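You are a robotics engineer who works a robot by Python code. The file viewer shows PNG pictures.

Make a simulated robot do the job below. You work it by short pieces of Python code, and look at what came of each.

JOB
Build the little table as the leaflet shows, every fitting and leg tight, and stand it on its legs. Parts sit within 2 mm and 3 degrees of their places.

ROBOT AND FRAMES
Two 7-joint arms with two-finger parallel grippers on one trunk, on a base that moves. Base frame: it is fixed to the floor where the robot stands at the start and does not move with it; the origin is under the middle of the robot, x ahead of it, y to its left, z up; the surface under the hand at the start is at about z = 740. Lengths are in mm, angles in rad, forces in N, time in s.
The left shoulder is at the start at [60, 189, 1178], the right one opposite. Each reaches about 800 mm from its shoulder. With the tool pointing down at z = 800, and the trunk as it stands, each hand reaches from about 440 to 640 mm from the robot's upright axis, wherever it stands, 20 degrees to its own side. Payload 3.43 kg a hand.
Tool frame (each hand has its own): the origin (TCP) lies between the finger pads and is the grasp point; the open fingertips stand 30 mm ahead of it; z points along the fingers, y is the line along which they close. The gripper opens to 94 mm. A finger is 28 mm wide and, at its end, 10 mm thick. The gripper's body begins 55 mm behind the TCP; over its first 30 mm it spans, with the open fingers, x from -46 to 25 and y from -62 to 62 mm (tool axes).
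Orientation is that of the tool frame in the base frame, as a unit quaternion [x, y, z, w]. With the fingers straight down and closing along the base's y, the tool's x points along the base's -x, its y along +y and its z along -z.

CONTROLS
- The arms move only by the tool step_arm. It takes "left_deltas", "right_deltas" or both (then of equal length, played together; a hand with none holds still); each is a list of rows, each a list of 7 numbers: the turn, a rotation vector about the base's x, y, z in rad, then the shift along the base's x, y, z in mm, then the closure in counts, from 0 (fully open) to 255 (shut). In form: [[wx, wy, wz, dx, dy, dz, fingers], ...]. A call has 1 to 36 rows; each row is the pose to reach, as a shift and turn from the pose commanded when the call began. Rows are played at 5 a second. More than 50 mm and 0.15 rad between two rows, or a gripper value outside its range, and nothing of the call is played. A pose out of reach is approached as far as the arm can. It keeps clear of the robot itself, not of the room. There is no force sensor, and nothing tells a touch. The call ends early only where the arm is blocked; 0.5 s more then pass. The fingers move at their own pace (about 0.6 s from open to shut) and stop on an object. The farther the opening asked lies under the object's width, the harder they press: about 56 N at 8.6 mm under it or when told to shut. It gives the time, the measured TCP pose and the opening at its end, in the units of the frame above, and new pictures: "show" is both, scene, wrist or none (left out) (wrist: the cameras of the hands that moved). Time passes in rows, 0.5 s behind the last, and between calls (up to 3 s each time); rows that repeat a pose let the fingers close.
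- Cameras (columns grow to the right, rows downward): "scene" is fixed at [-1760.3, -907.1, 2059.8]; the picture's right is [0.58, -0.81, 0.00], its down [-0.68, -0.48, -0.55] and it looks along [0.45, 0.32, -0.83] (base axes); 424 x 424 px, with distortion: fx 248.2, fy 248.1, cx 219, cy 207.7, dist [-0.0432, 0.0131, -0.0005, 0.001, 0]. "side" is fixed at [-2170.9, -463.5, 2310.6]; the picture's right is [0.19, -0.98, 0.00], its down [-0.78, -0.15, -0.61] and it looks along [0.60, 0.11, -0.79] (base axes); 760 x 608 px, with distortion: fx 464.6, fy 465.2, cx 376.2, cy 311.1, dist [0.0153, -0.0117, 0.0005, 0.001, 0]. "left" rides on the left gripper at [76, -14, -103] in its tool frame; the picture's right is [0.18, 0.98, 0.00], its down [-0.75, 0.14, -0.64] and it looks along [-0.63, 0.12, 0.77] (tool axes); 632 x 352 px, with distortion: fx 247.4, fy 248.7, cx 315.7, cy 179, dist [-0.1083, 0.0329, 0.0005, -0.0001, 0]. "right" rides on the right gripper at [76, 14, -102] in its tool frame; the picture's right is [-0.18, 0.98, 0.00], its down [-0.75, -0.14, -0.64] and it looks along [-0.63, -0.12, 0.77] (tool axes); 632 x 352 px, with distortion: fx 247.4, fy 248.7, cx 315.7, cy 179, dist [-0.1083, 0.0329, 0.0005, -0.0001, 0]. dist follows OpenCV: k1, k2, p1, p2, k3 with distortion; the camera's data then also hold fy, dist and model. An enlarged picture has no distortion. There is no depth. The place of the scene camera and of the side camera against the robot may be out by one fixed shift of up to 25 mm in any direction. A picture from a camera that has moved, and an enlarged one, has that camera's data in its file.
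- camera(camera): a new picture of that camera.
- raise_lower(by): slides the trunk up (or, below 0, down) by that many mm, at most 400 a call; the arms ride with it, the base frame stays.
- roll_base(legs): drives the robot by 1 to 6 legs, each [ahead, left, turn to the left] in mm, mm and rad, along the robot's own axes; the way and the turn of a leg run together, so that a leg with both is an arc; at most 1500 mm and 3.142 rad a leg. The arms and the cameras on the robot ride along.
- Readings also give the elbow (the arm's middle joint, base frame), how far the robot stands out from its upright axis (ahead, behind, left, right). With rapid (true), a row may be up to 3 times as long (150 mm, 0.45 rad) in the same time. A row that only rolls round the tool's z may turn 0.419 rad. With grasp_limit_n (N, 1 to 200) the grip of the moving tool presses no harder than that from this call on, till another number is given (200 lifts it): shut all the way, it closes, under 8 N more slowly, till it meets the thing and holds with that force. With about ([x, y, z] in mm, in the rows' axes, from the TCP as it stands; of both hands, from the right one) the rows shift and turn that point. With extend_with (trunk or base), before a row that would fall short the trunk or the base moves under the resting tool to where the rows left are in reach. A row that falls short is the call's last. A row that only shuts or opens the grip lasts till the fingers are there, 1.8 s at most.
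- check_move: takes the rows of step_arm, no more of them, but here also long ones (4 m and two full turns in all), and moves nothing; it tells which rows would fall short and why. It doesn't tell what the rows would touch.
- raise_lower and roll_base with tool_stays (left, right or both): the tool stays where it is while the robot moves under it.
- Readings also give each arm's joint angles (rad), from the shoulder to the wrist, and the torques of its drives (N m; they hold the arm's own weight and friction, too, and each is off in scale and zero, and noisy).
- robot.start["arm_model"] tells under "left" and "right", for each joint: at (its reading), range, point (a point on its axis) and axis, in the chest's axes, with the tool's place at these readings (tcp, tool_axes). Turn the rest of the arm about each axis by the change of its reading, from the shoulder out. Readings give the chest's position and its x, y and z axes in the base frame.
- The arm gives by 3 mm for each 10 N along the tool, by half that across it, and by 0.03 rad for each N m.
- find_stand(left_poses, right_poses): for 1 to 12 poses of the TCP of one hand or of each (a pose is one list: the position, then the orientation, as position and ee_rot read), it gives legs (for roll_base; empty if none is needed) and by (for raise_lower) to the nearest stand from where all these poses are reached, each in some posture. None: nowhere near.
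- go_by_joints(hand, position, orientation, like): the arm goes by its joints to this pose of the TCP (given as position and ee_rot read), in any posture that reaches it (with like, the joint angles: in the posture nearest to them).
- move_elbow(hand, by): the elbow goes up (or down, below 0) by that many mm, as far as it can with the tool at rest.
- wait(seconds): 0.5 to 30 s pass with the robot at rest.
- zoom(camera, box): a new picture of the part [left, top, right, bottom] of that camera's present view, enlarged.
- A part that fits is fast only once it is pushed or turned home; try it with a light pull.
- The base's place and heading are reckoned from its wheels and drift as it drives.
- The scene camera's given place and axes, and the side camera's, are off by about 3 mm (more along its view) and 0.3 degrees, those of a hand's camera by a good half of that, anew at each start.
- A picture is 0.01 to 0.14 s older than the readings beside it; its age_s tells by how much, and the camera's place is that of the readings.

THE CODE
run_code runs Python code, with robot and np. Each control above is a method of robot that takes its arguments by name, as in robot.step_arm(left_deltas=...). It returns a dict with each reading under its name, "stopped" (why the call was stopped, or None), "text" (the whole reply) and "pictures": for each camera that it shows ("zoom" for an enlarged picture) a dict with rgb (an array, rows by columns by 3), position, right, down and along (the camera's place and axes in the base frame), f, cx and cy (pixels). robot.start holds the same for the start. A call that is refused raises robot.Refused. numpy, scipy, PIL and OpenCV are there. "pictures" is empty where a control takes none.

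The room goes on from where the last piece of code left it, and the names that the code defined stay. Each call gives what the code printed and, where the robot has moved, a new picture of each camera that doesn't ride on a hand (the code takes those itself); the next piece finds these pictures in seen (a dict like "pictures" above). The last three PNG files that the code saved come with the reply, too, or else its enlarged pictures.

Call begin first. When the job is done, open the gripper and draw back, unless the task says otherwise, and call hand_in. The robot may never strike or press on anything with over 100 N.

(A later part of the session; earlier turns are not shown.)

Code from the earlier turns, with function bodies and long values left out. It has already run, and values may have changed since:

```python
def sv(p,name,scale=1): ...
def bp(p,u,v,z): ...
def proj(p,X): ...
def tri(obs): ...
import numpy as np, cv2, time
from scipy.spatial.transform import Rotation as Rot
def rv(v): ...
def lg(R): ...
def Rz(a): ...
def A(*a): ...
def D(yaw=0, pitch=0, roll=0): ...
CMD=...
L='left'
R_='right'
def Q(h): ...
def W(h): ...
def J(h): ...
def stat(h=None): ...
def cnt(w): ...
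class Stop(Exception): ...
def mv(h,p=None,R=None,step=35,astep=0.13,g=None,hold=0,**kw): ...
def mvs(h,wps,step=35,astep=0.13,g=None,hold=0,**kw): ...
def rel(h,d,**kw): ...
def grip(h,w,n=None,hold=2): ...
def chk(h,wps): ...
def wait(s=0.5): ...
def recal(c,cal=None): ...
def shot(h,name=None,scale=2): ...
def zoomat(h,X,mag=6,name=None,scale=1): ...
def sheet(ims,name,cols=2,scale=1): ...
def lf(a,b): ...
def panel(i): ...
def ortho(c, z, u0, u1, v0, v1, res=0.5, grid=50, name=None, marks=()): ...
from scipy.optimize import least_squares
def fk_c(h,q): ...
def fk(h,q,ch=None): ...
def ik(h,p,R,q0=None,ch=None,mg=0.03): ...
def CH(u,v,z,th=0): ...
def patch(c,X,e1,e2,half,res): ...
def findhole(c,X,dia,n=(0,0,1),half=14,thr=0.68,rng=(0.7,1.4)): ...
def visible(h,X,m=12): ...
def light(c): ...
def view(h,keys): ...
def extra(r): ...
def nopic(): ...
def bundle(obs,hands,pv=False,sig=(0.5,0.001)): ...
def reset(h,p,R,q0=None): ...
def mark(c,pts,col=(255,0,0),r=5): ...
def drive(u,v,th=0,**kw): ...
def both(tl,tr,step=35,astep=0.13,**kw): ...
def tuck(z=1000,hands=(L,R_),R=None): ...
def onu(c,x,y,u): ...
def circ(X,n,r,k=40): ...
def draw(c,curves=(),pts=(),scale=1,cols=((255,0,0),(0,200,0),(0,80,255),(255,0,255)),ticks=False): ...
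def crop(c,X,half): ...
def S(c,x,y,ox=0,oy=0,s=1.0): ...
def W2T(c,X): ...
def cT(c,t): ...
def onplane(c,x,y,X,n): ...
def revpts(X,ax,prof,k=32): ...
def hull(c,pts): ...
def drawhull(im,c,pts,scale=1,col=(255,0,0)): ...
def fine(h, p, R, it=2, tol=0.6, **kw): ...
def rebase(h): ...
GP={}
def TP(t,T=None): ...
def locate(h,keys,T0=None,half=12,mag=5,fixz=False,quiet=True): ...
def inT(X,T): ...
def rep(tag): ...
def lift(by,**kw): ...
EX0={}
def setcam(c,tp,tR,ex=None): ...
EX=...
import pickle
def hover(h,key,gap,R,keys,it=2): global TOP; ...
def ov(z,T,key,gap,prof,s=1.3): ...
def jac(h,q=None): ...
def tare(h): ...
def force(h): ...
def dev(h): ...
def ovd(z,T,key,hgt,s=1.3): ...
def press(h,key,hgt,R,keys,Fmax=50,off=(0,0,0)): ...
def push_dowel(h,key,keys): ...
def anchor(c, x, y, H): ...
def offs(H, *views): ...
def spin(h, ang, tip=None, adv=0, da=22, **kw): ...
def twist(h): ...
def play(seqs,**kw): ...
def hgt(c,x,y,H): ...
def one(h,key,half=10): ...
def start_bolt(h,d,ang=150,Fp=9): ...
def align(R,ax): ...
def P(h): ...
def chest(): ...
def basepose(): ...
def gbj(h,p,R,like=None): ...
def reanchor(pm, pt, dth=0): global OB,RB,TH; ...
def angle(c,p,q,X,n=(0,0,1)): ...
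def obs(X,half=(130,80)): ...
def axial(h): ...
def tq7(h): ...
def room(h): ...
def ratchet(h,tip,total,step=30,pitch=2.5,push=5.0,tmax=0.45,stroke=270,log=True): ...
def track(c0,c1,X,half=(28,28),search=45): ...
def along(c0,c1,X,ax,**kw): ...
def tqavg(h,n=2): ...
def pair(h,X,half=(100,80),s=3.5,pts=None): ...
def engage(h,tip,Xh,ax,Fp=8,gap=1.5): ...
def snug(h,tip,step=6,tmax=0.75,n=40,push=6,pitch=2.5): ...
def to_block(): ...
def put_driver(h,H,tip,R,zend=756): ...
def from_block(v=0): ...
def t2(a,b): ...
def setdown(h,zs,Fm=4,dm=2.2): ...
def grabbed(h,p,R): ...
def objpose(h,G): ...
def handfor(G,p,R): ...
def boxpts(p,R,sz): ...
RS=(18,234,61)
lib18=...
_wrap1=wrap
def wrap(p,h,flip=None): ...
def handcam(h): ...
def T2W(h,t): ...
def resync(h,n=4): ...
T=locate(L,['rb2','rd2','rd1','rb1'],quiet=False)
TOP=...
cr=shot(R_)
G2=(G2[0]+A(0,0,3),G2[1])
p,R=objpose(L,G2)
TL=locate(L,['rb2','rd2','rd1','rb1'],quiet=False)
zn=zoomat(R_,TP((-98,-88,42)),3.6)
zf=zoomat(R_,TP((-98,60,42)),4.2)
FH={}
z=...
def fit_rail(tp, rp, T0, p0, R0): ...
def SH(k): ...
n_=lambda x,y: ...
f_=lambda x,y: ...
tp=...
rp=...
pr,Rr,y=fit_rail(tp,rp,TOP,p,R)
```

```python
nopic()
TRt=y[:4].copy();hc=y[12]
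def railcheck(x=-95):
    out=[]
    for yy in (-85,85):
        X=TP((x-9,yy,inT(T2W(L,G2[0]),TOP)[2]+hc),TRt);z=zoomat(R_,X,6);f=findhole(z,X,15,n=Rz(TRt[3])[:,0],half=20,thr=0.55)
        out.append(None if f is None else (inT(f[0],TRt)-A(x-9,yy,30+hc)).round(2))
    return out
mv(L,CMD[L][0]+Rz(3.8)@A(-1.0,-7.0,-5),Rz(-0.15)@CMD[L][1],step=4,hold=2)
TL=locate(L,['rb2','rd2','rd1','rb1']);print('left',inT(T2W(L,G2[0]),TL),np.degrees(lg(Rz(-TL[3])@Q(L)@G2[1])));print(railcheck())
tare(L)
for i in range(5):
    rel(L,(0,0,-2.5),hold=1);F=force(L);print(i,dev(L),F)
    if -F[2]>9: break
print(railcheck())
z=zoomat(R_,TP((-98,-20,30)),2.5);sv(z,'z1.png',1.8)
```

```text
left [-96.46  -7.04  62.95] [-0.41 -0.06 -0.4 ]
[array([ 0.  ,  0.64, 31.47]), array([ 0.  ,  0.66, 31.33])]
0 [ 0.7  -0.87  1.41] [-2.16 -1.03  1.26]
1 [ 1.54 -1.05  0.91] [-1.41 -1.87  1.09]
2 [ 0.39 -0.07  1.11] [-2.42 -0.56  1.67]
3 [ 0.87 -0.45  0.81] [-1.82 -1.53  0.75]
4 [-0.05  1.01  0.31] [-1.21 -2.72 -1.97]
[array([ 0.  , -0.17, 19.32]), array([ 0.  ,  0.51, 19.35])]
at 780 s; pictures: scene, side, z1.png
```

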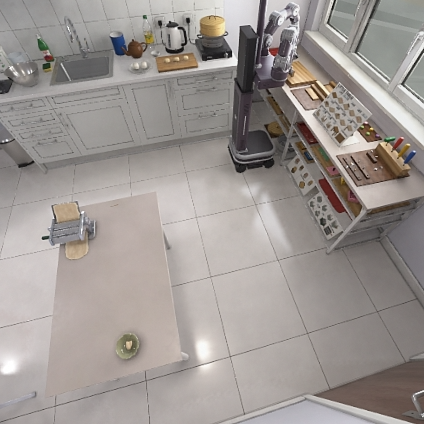

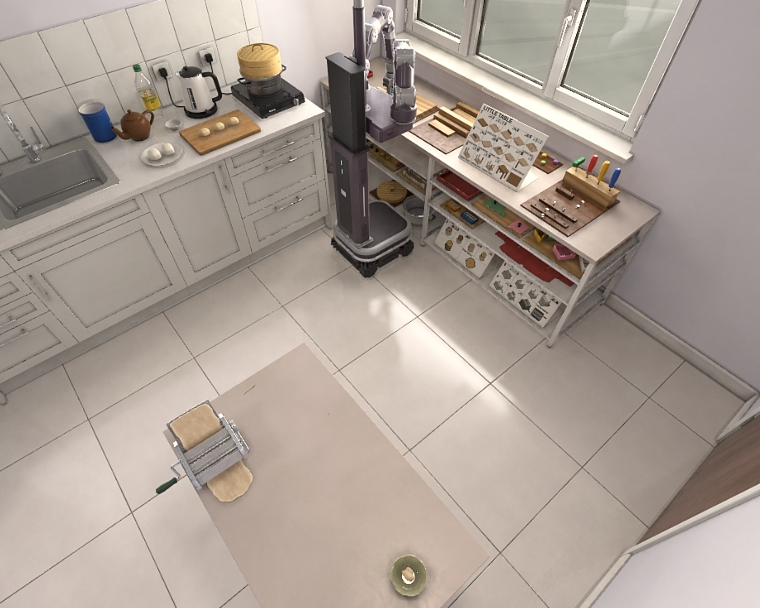

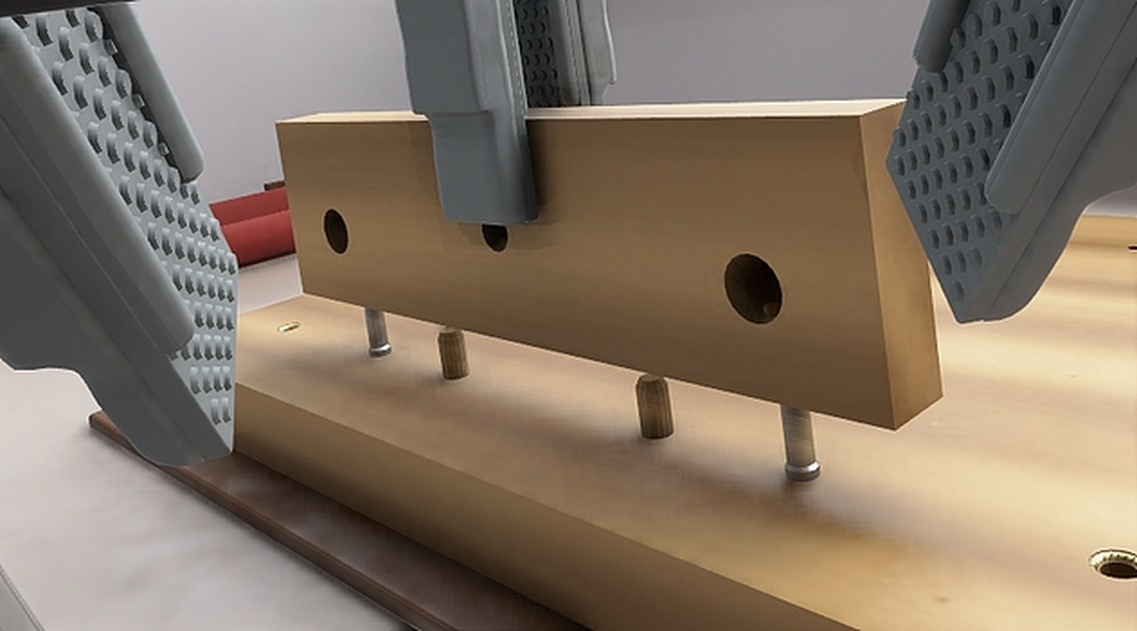

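```python
nopic()
def railgap(g0,x=-95):
    out=[]
    for yy in (-85,85):
        X=TP((x-9,yy,30+hc+g0),TRt);z=zoomat(R_,X,6);f=findhole(z,X,15,n=Rz(TRt[3])[:,0],half=20,thr=0.6,rng=(0.6,1.3))
        out.append(None if f is None else (inT(f[0],TRt)-A(x-9,yy,30+hc))[1:].round(1))
    return out
g0=19
for i in range(14):
    r=rel(L,(0,0,-3),step=3,hold=1,dev=25,soft=True);F=force(L);g=railgap(g0);print(i,dev(L),F,g)
    if g[0] is not None: g0=g[0][1]
    if -F[2]>45 or dev(L)[2]>12.5 or r['stopped']: break
z=zoomat(R_,TP((-98,-20,30)),2.5);sv(z,'z1.png',1.8)
```

```text
0 [-0.25 -1.46 -0.19] [-0.14 -2.25 -0.97] [array([-0.2, 15.9]), array([ 0.3, 15.9])]
1 [-0.31  1.45  1.11] [-0.13 -2.18 -1.41] [array([-0.2, 13.7]), array([ 0.4, 13.8])]
2 [0.23 1.   0.31] [-0.84 -0.3  -2.01] [array([-0.2, 11. ]), array([-0.1, 10.7])]
3 [0.22 0.86 3.01] [-0.11 -2.44 -8.66] [array([-0.4, 10.4]), array([ 0.2, 10.6])]
4 [ 1.05 -1.1   3.51] [  2.66  -1.41 -14.48] [array([-0.5,  9.3]), array([-0.5,  9.5])]
5 [ 0.26 -1.27  6.51] [  0.05  -1.91 -17.85] [array([-0.5,  8.8]), array([-1.2,  9.2])]
6 [0.48 0.42 9.71] [  2.61  -1.09 -25.8 ] [array([-0.8,  7.6]), array([-2.1,  7.9])]
7 [ 0.69  0.2  10.01] [  3.51  -1.81 -30.82] [array([-0.8,  6.4]), array([-2.1,  6.7])]
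8 [-0.76 -0.44 12.41] [  4.4   -1.64 -36.77] [None, array([-2.8,  5.9])]
9 [ 1.73 -0.21 14.51] [  4.64  -1.85 -42.07] [None, array([3.7, 3.3])]
at 786 s; pictures: scene, side, z1.png
```

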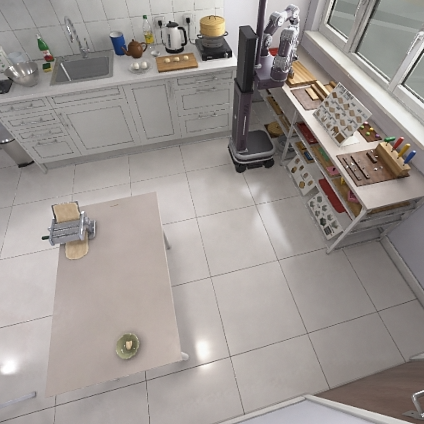

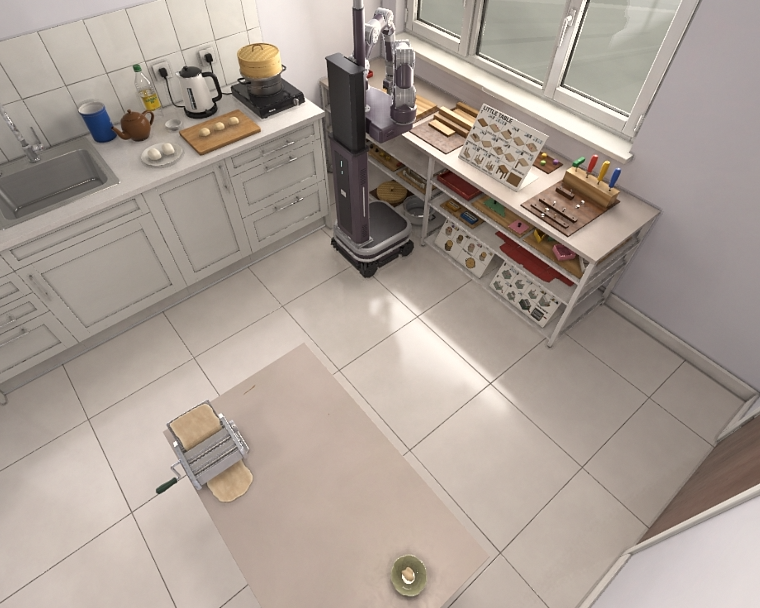

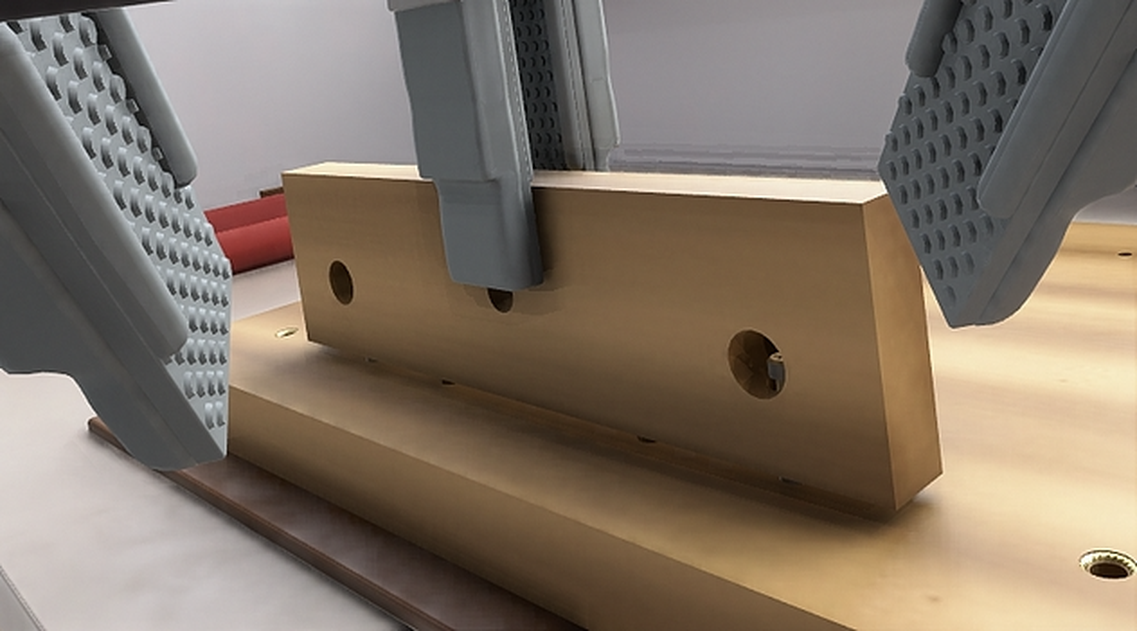

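```python
nopic()
for i in range(8):
    r=rel(L,(0,0,-2),step=2,hold=1,dev=28,soft=True);F=force(L);print(i,dev(L),F,'z',P(L)[2])
    if -F[2]>62 or dev(L)[2]>20.5 or r['stopped']: break
z=zoomat(R_,TP((-98,-20,30)),2.5);sv(z,'z1.png',1.8)
```

```text
0 [-0.26 -0.39 16.61] [  5.64  -1.3  -46.65] z 839.6999999999998
1 [ 0.88 -0.17 18.01] [  5.82  -1.32 -50.54] z 839.0999999999998
2 [ 0.95 -0.24 19.71] [  7.23  -1.18 -53.48] z 838.7999999999997
3 [-0.17 -1.25 20.51] [  7.37  -0.81 -56.03] z 837.5999999999998
at 788 s; pictures: scene, side, z1.png
```

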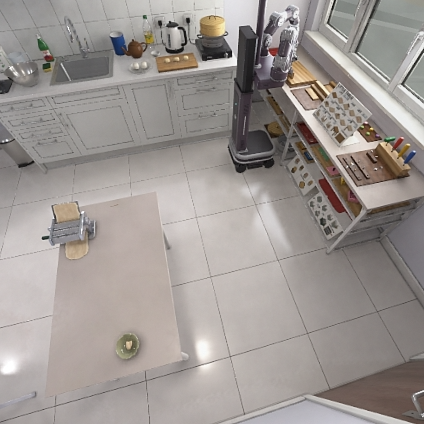

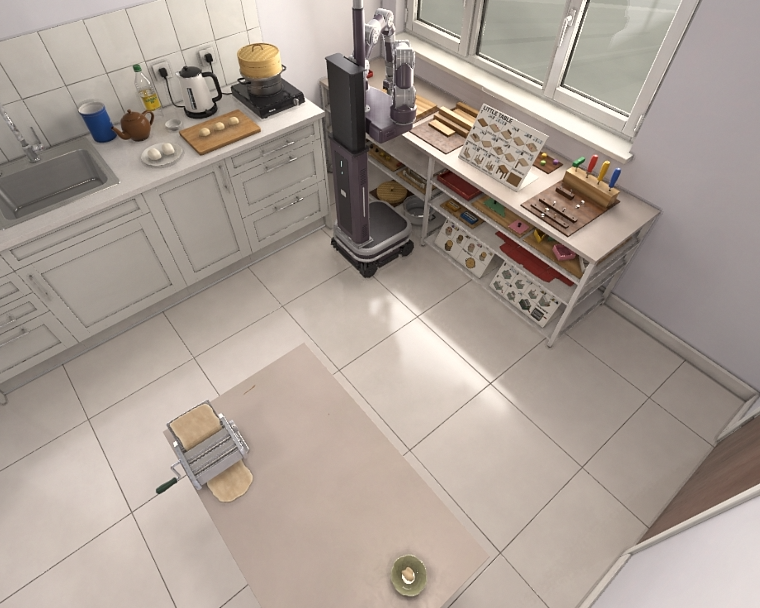

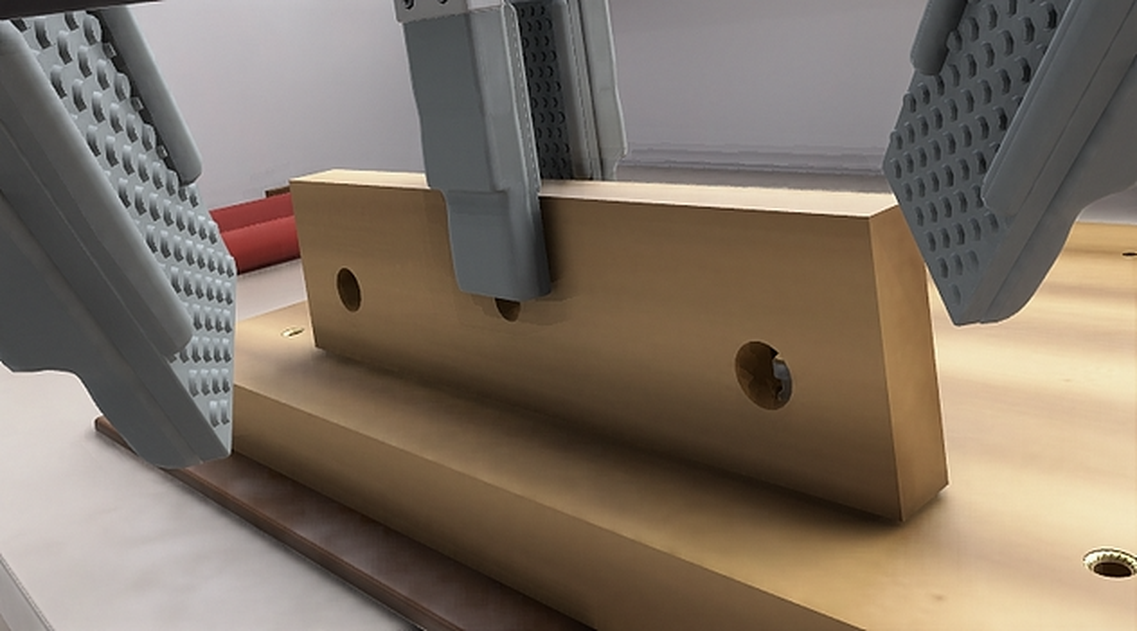

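```python
nopic()
rel(L,(0,0,19),step=5,hold=1,dev=28);print(dev(L),force(L));grip(L,45,hold=3);rel(L,(0,0,45),step=15,hold=1)
TOP=locate(L,['rb2','rd2','rd1','rb1'],quiet=False);grip(L,0,hold=4)
def press_at(h,X,R,Fmax=52,dmax=19):
    mv(h,X+A(0,0,45),R,step=25);mv(h,X+A(0,0,33),R,step=6,hold=1);tare(h);out=[]
    for i in range(12):
        r=rel(h,(0,0,-3),step=3,hold=1,dev=30,soft=True);F=force(h);out.append('%.0fN/%.1f/z%.1f'%(-F[2],dev(h)[2],P(h)[2]-30-X[2]))
        if -F[2]>Fmax or dev(h)[2]>dmax or r['stopped']: break
    print(' '.join(out));mv(h,X+A(0,0,45),R,step=8,hold=1,dev=30)
    if r['stopped']: resync(h)
for yy in (-60,60,0): press_at(L,TP((-95,yy,60)),D(90+TOP[3]))
rel(L,(0,0,50))
zn=zoomat(R_,TP((-104,-100,10)),5);zf=zoomat(R_,TP((-104,90,10)),6);sheet([zn,zf],'z1.png',2,1.3)
```

```text
[-0.02 -1.26  1.51] [-3.31 -3.03  1.49]
locate ['rb2', 'rd2', 'rd1'] [583.46 381.33 772.01   3.73] res 0.13
STOPPED/DEVIATED: stopped in row 2 (left hand): the arm was blocked; the commanded pose is now the measured one
left p [495.85 314.38 862.7 ] err [ 3.29 -0.9  21.69] rerr [ 0.4  -0.53  0.  ] w 0.2 q [ 0.21  0.62  0.5   1.76 -0.03  0.25  1.46]
2N/0.6/z0.6 9N/3.5/z0.5 23N/6.5/z0.5 26N/9.4/z0.4 33N/12.2/z0.2 42N/14.4/z-0.6 50N/17.2/z-0.8 8N/0.0/z0.7
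resync left [-0.82  1.52 -3.31] [0.03 0.23 0.1 ]
2N/-0.6/z-0.6 10N/2.3/z-0.7 21N/5.1/z-0.9 27N/7.9/z-1.1 31N/11.1/z-0.9 39N/14.0/z-1.0 47N/16.8/z-1.2 55N/19.7/z-1.3
STOPPED/DEVIATED: stopped in row 2 (left hand): the arm was blocked; the commanded pose is now the measured one
left p [493.19 377.24 862.4 ] err [ 4.53  2.09 21.39] rerr [0.02 0.36 0.  ] w 0.2 q [ 0.38  0.65  0.49  1.69 -0.01  0.32  1.27]
0N/-0.3/z-0.3 5N/3.2/z0.2 22N/6.2/z0.2 24N/9.2/z0.2 39N/12.1/z0.1 48N/15.1/z0.1 50N/18.0/z-0.0 10N/0.0/z0.4
resync left [-0.78 -0.76 -4.04] [ 0.23 -0.34  0.1 ]
at 820 s; pictures: scene, side, z1.png
```

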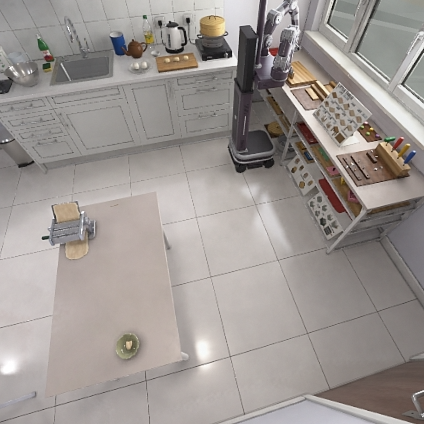

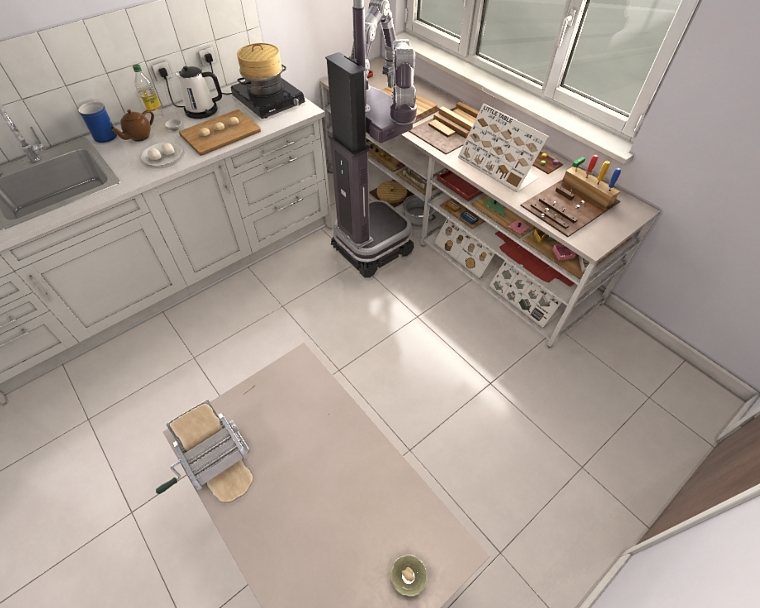

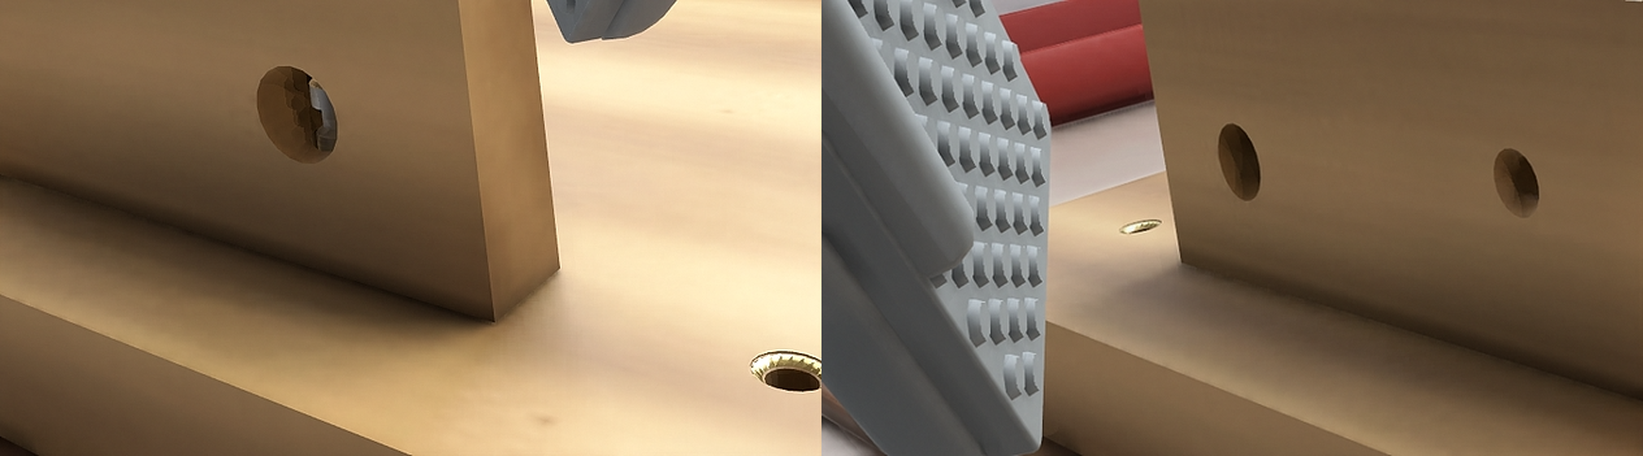

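```python
nopic()
mvs(R_,[(A(450,100,920),D(35,45))])
TOP[2]=771
Rg=D(90+TOP[3]);mv(L,TP((-95,0,110)),Rg,g=cnt(45),hold=2);mv(L,TP((-95,0,55)),Rg,step=15,hold=1);tare(L);print(grip(L,0,hold=5),dev(L))
TN=A(548,355,771,0)
mv(L,TP((-95,0,55),TN),D(90),step=5,astep=0.02,hold=2);print(dev(L),force(L),twist(L))
grip(L,45,hold=3);rel(L,(0,0,70),step=20,hold=1)
TOP=locate(L,['rb2','rd2','rd1','rb1'],T0=TN,quiet=False)
mv(L,CMD[L][0]+A(0,0,50),D(0));
mvs(R_,[(A(520,-135,950),D(0,45))]);mv(R_,A(470,-135,970),D(0,0),astep=.1);stat(R_)
tuck(950);lift(-50);drive(90,-830,0)
CM=[A(439.5,-871.5,760.5),A(488.3,-861.3,760.8),A(627,-939,760.5),A(672,-934,760.5)]
mv(R_,A(470,-900,880),D(),g=cnt(60),hold=2);c=shot(R_);ortho(c,760.5,410,720,-1000,-780,0.35,name='o1.png',marks=CM);
```

```text
21.8 [-0.23 -1.    0.3 ]
[1.66 0.73 1.3 ] [-1.69 -0.03 -8.75] 0.29733196884852703
locate ['rb2', 'rd2'] [549.24 358.79 770.71   0.64] res 0.0
right p [ 469.97 -134.26  966.9 ] err [-0.03  0.74 -3.1 ] rerr [ 0.08 -0.21  0.05] w 93.5 q [-0.01  0.17  0.67  1.84 -0.    0.47  0.01]
at 848 s; pictures: scene, side, o1.png
```

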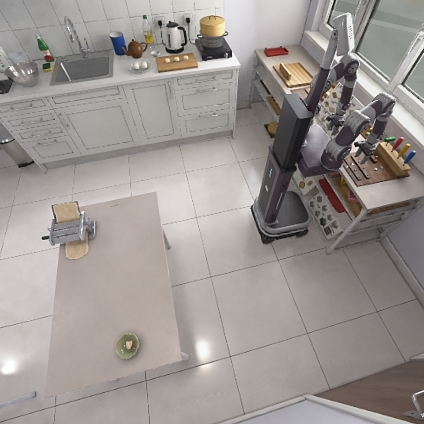

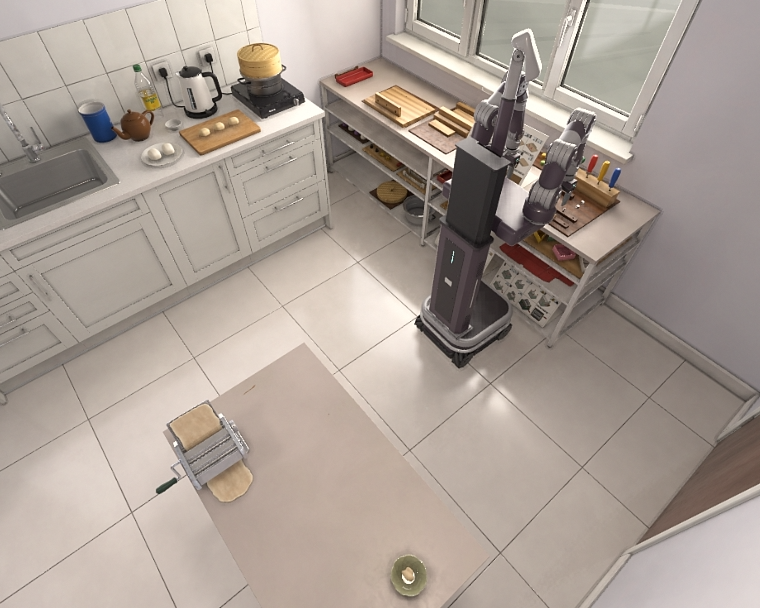

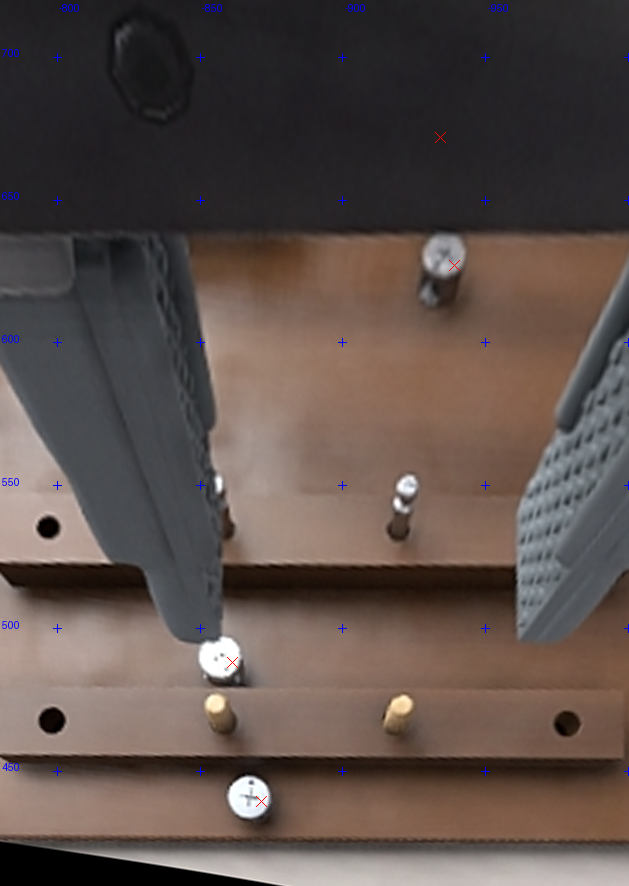

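```python
nopic()
CA=A(441,-867,760.5);CB=A(489,-857,760.5)
mv(R_,CA+A(-3,0,62),D(0),g=cnt(28),hold=2);za=zoomat(R_,CA,6)
mv(R_,CA+A(-3,0,62),D(70),hold=2);za2=zoomat(R_,CA,6)
mv(R_,A(450,-1060,900),D(0))
mv(L,A(470,-800,900),D(-90),g=cnt(28));mv(L,CB+A(6,0,62),D(-110),hold=2);zb2=zoomat(L,CB,6)
mv(L,CB+A(6,0,62),D(-178),hold=2);zb=zoomat(L,CB,6);stat(L)
def orth2(c,X,half=14,res=0.07):
    return ortho(c,X[2],X[0]-half,X[0]+half,X[1]-half,X[1]+half,res,grid=0)
sheet([orth2(za,CA),orth2(za2,CA),orth2(zb,CB),orth2(zb2,CB)],'z1.png',4)
```

```text
left p [ 494.57 -856.29  821.9 ] err [-0.43  0.71 -0.6 ] rerr [-0.02  0.36 -0.36] w 28.0 q [-0.59  0.74  0.44  1.5   0.01  0.46 -2.51]
at 862 s; pictures: scene, side, z1.png
```

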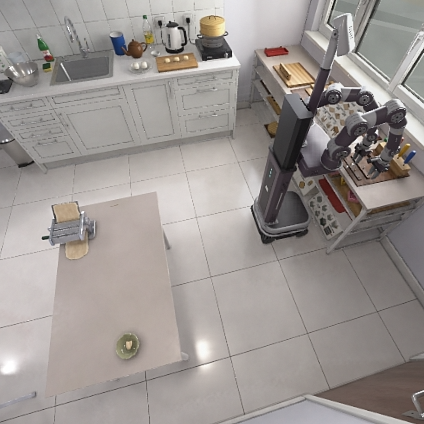

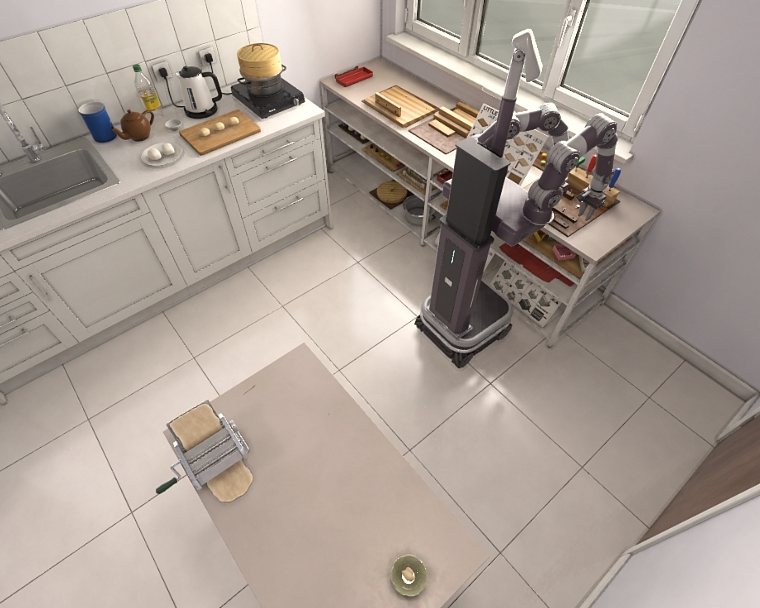

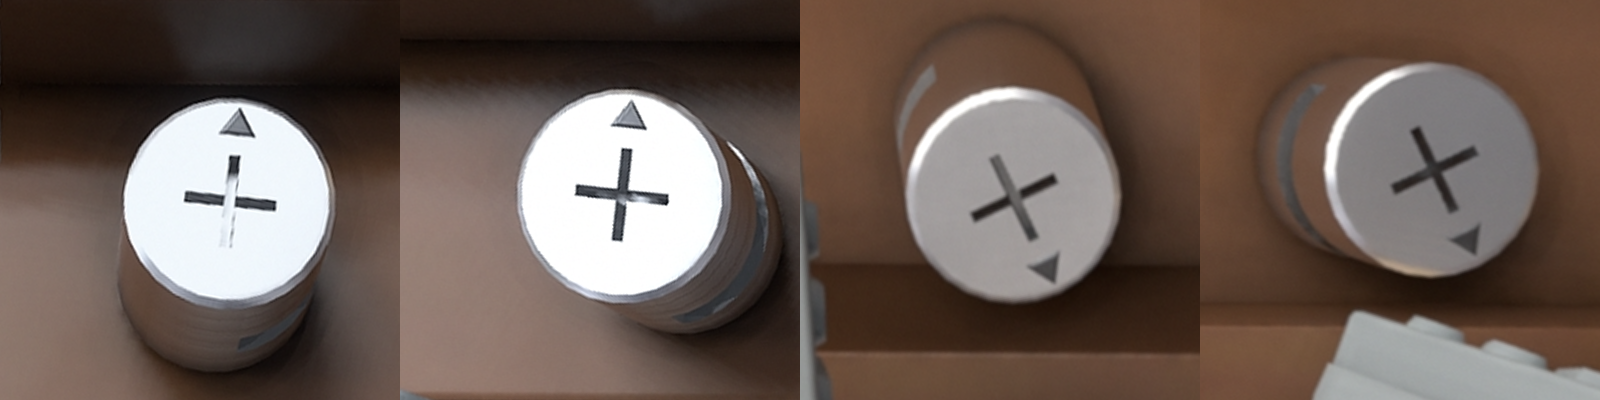

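```python
nopic()
def opx(X,x,y,half=14,res=0.07): return A(X[0]+half-y*res,X[1]+half-x*res,X[2])
def tri_o(X,*views): return tri([(c,*proj(c,opx(X,x,y))) for c,x,y in views])
tA=tri_o(CA,(za,230,201),(za2,222,195));tB=tri_o(CB,(zb,214,197),(zb2,234,170));print(tA,tB,opx(CA,230,201),opx(CB,214,197))
def HZ(roll,yaw=0): return Rz(yaw)@D(0,90)@Rz(roll)
for zs in (1050,1120):
  ch=CH(15,55,zs,np.radians(45))
  for h,v in ((L,440),(R_,270),(L,270)):
    for roll in (150,180,-150):
        sg=-1 if h==L else 1
        q,e=ik(h,A(410,v,795.5),HZ(roll),[0,.6,1,1.5,0,-1.5,sg*np.radians(roll)*.9],ch);print(zs,h,v,roll,q,round(e,1))
```

```text
(array([ 440.92, -868.94,  761.15]), [0.29, 0.29]) (array([ 491.4 , -857.39,  764.72]), [0.09, 0.09]) [ 440.93 -869.1   760.5 ] [ 489.21 -857.98  760.5 ]
1050 left 440 150 [-0.15  1.    0.85  1.13 -0.64 -1.45 -2.53] 0.0
1050 left 440 180 [-0.15  0.87  1.21  0.79 -0.66 -1.34 -2.97] 0.0
1050 left 440 -150 [-0.15  1.02  0.81  1.17 -0.64 -1.46  2.7 ] 0.0
1050 right 270 150 [-0.73  0.91  0.98  1.22  1.52 -1.57  2.59] 0.0
1050 right 270 180 [-0.73  0.75  1.36  0.86  1.52 -1.56  2.97] 0.0
1050 right 270 -150 [-0.73  0.95  0.91  1.29  1.52 -1.57 -2.62] 0.0
1050 left 270 150 [-0.65  0.89  1.01  1.28 -0.14 -1.61 -2.62] 0.0
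1050 left 270 180 [-0.6   0.63  1.63  0.64 -0.24 -1.33 -2.97] 25.3
1050 left 270 -150 [-0.65  0.89  1.    1.29 -0.14 -1.61  2.61] 0.0
1120 left 440 150 [-0.15  1.31  0.74  0.95 -0.64 -1.45 -2.53] 0.0
1120 left 440 180 [-0.15  1.21  1.1   0.56 -0.66 -1.34 -2.97] 0.0
1120 left 440 -150 [-0.15  1.32  0.71  0.98 -0.64 -1.46  2.7 ] 0.0
1120 right 270 150 [-0.73  1.22  0.89  1.03  1.52 -1.57  2.6 ] 0.0
1120 right 270 180 [-0.73  1.09  1.28  0.6   1.52 -1.56  2.97] 0.0
1120 right 270 -150 [-0.73  1.24  0.82  1.09  1.52 -1.57 -2.61] 0.0
1120 left 270 150 [-0.65  1.19  0.92  1.08 -0.14 -1.62 -2.63] 0.0
1120 left 270 180 [-0.6   1.07  1.63  0.13 -0.26 -1.27 -2.97] 22.4
1120 left 270 -150 [-0.65  1.2   0.91  1.09 -0.14 -1.63  2.61] 0.0
at 862 s; pictures: none, as the robot has not moved
```

```python
nopic()
CA=A(440.9,-869.0,760.5);CB=A(489.6,-857.9,761.5)
def take_cam(h,X,yaw,offx):
    R=D(yaw);p=X-R@A(offx,0,24.5)
    mv(h,p+A(0,0,14),R,step=12,g=cnt(23),hold=2);tare(h);mv(h,p,R,step=4,hold=2);print(dev(h),force(h))
    GP[h]=zoomat(h,X,6)
    print(grip(h,0,hold=5),dev(h),force(h));mvs(h,[(p+A(0,0,12),None,5),(p+A(0,0,70),None)],hold=1);print(W(h))
take_cam(L,CB,-178,-6.5)
mv(L,A(450,-760,900),D(-90))
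mv(R_,CA+A(-5,0,62),D(8));take_cam(R_,CA,8,-5.5)
mv(R_,A(400,-950,860),D(0));mv(L,A(420,-790,890),D(0),hold=1)
zl=zoomat(L,T2W(L,(-6,0,26)),6);zr=zoomat(R_,T2W(R_,(-6,0,26)),6)
sheet([GP[L],GP[R_],zl,zr],'z1.png',2,1.3)
```

```text
[ 1.34  0.75 -0.4 ] [-0.3  -0.02  0.67]
11.4 [ 1.17  0.19 -0.3 ] [ 1.01 -1.08 -0.62]
11.7
[ 0.71  0.96 -0.1 ] [-2.88 -1.05  4.49]
12.5 [0.51 1.18 0.2 ] [-0.6   0.79  3.17]
12.4
at 881 s; pictures: scene, side, z1.png
```

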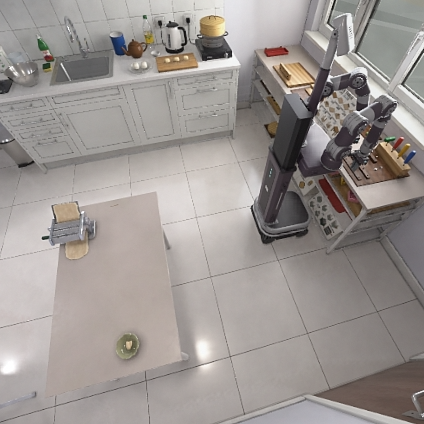

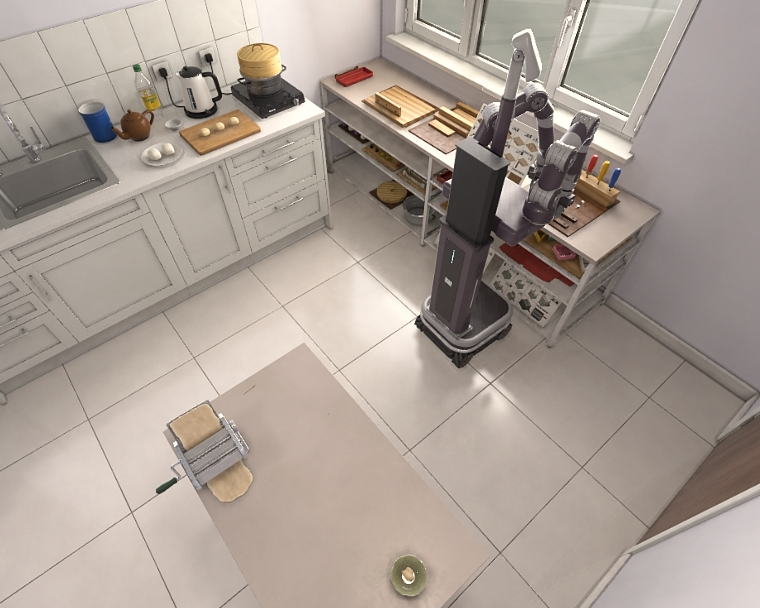

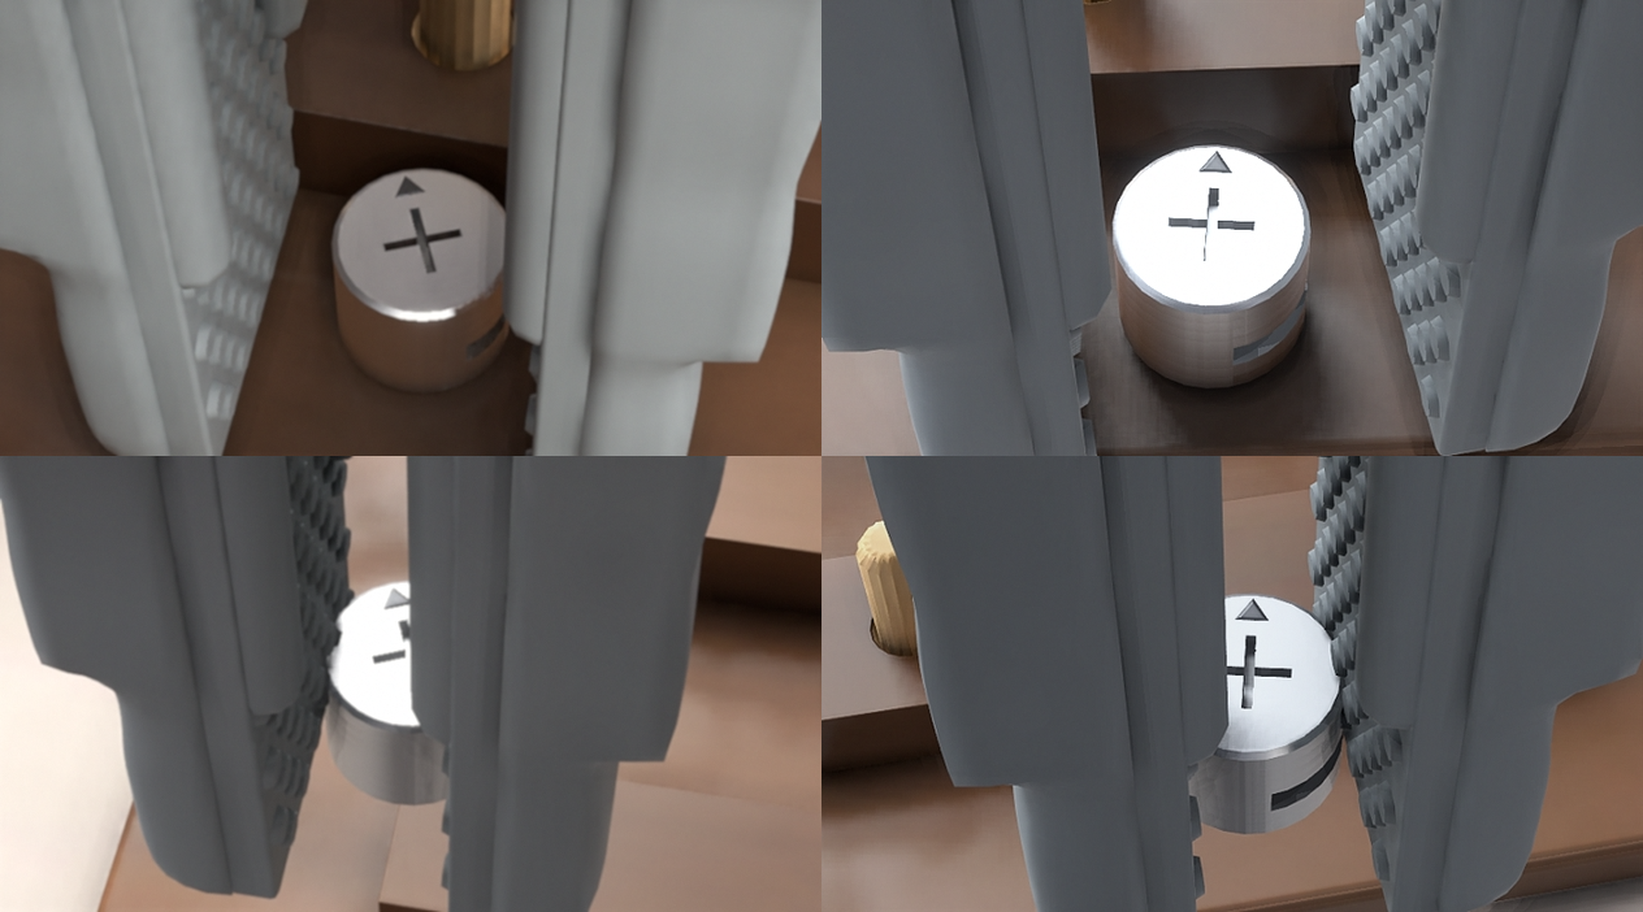

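```python
nopic()
def tl_(c): return setcam(c,A(0,0,0),np.eye(3))
def onz(c,x,y,z,ox=0,oy=0,s=1.3): return onplane(*S(tl_(c),x,y,ox,oy,s),(0,0,z),(0,0,1))
for z in (22,24.5,27):
    print(z,'R dia',np.linalg.norm(onz(GP[R_],1114,232,z+.4,821.6)-onz(GP[R_],1310,226,z+.4,821.6)),'ctr',onz(GP[R_],1211,224,z,821.6),onz(zr,1249,672,z,821.6,456.3),
     'L rad',np.linalg.norm(onz(GP[L],332,240,z+.4)-onz(GP[L],423,240,z)),onz(GP[L],423,240,z),onz(zl,411,653,z,0,456.3))
for hh in (11,12,13): print(hh,onz(zr,1252,834,24.5+hh,821.6,456.3),onz(GP[R_],1212,387,24.5+hh,821.6),onz(zl,412,804,24.5+hh,0,456.3))
for c,ctr,tip,ox in ((zr,(1249,672),(1254,598),821.6),(zl,(411,653),(393,589),0)):
    v=onz(c,*tip,24.5,ox,456.3)-onz(c,*ctr,24.5,ox,456.3);print('arrow',np.degrees(np.arctan2(v[1],v[0]))%360)
tuck(950)
def to_S2():
    drive(0,-10,0);drive(0,-10,np.pi/4);drive(10,40,np.pi/4)
to_S2();stat()
```

```text
22 R dia 14.517750042833717 ctr [-3.49  0.98 22.  ] [-3.71  0.14 22.  ] L rad 7.319261666503553 [-5.08 -0.66 22.  ] [-5.07 -0.32 22.  ]
24.5 R dia 14.817455865352992 ctr [-5.05  0.72 24.5 ] [-5.28 -0.14 24.5 ] L rad 7.4617318726386905 [-6.71 -0.33 24.5 ] [-6.7   0.02 24.5 ]
27 R dia 15.117161687872267 ctr [-6.61  0.47 27.  ] [-6.84 -0.41 27.  ] L rad 7.6042134039276705 [-8.34 -0.   27.  ] [-8.33  0.35 27.  ]
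11 [ 2.5   1.11 35.5 ] [ 2.63  2.13 35.5 ] [ 0.8  -1.39 35.5 ]
12 [ 1.99  1.02 36.5 ] [ 2.12  2.05 36.5 ] [ 0.25 -1.28 36.5 ]
13 [ 1.47  0.93 37.5 ] [ 1.6   1.97 37.5 ] [-0.3  -1.17 37.5 ]
arrow 193.65666614119317
arrow 155.93465024870298
left p [ 95.94 392.98 949.4 ] err [0. 0. 0.] rerr [0. 0. 0.] w 11.7 q [ 0.01  0.    0.52  2.21 -0.    0.41 -0.01]
right p [366.78 121.53 950.  ] err [0. 0. 0.] rerr [0. 0. 0.] w 12.4 q [ 0.01 -0.08  0.64  2.13 -0.01  0.44 -0.01]
base [13.14 39.3   0.79] chest z 1110.4 t 895.3
at 895 s; pictures: scene, side
```

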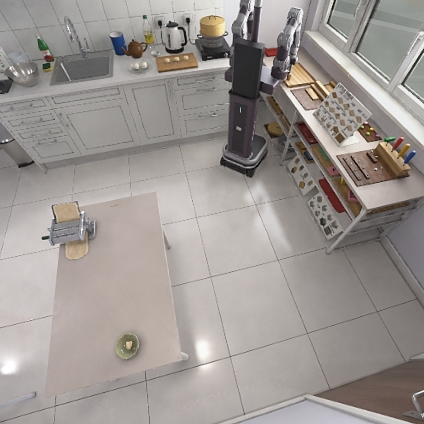

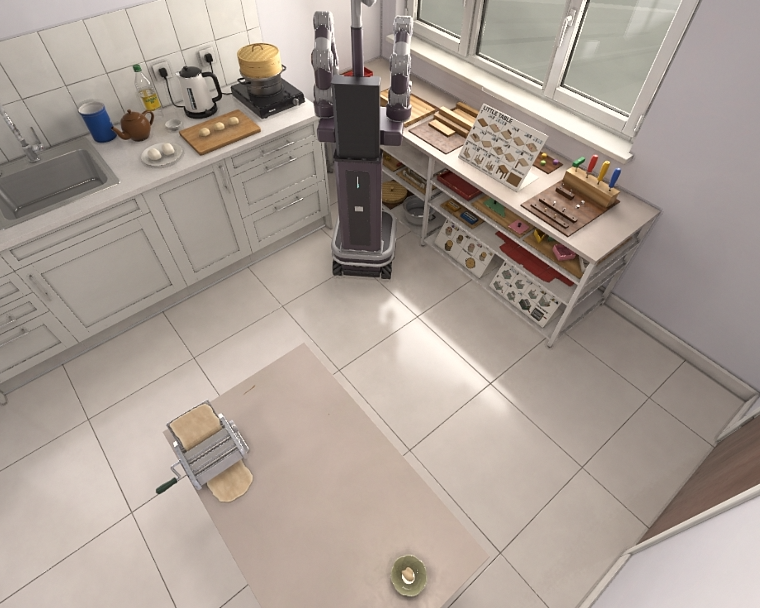

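```python
nopic()
CAMT={R_:A(-5.4,0,36.5),L:A(-6.5,0,35.6)};ROLL={R_:360-193.7,L:-155.9}
TOPt=TOP.copy();TOPt[2]=771
mv(R_,A(560,250,930),D(45),hold=2)
T=locate(R_,['rb2','rd2','rd1','rb1'],T0=TOPt,half=22,quiet=False);reanchor(T,TOPt,T[3]-TOPt[3]);TOP=TOPt.copy()
mv(R_,A(450,130,900),D(45))
def inplane(h,ang,r,z,pitch):
    sh=fk(h,J(h))[2][1];return A(sh[0]+r*np.cos(np.radians(ang)),sh[1]+r*np.sin(np.radians(ang)),z),D(ang,pitch)
mvs(L,[inplane(L,25,340,950,0)]);mvs(L,[inplane(L,25,400,920,45),inplane(L,25,440,900,90)],astep=.1);stat(L)
Rt=HZ(ROLL[L],TOP[3]);HF=TP((-104,85,24.5))
mv(L,A(330,420,880),HZ(0));spin(L,ROLL[L]);mv(L,A(340,420,820),Rt);mv(L,HF-Rt@(CAMT[L]+A(0,0,50)),Rt,hold=2);stat(L)
c=shot(L,'l.png')
```

```text
locate ['rb2', 'rd1'] [556.92 352.08 771.15  -0.26] res 0.0
reanchor [-7.68  6.71] -0.9 base [10.43 37.51  0.8 ]
left p [314.32 397.21 898.9 ] err [ 0.13 -1.04 -1.1 ] rerr [0.02 0.11 0.06] w 12.6 q [-0.37  0.64  1.15  1.51  0.   -1.73  0.  ]
left p [357.45 437.9  801.  ] err [-1.28 -1.11 -0.43] rerr [-0.06 -0.13 -0.  ] w 12.6 q [-0.04  1.29  0.63  1.22 -0.75 -1.57  2.72]
at 909 s; pictures: scene, side, l.png
```

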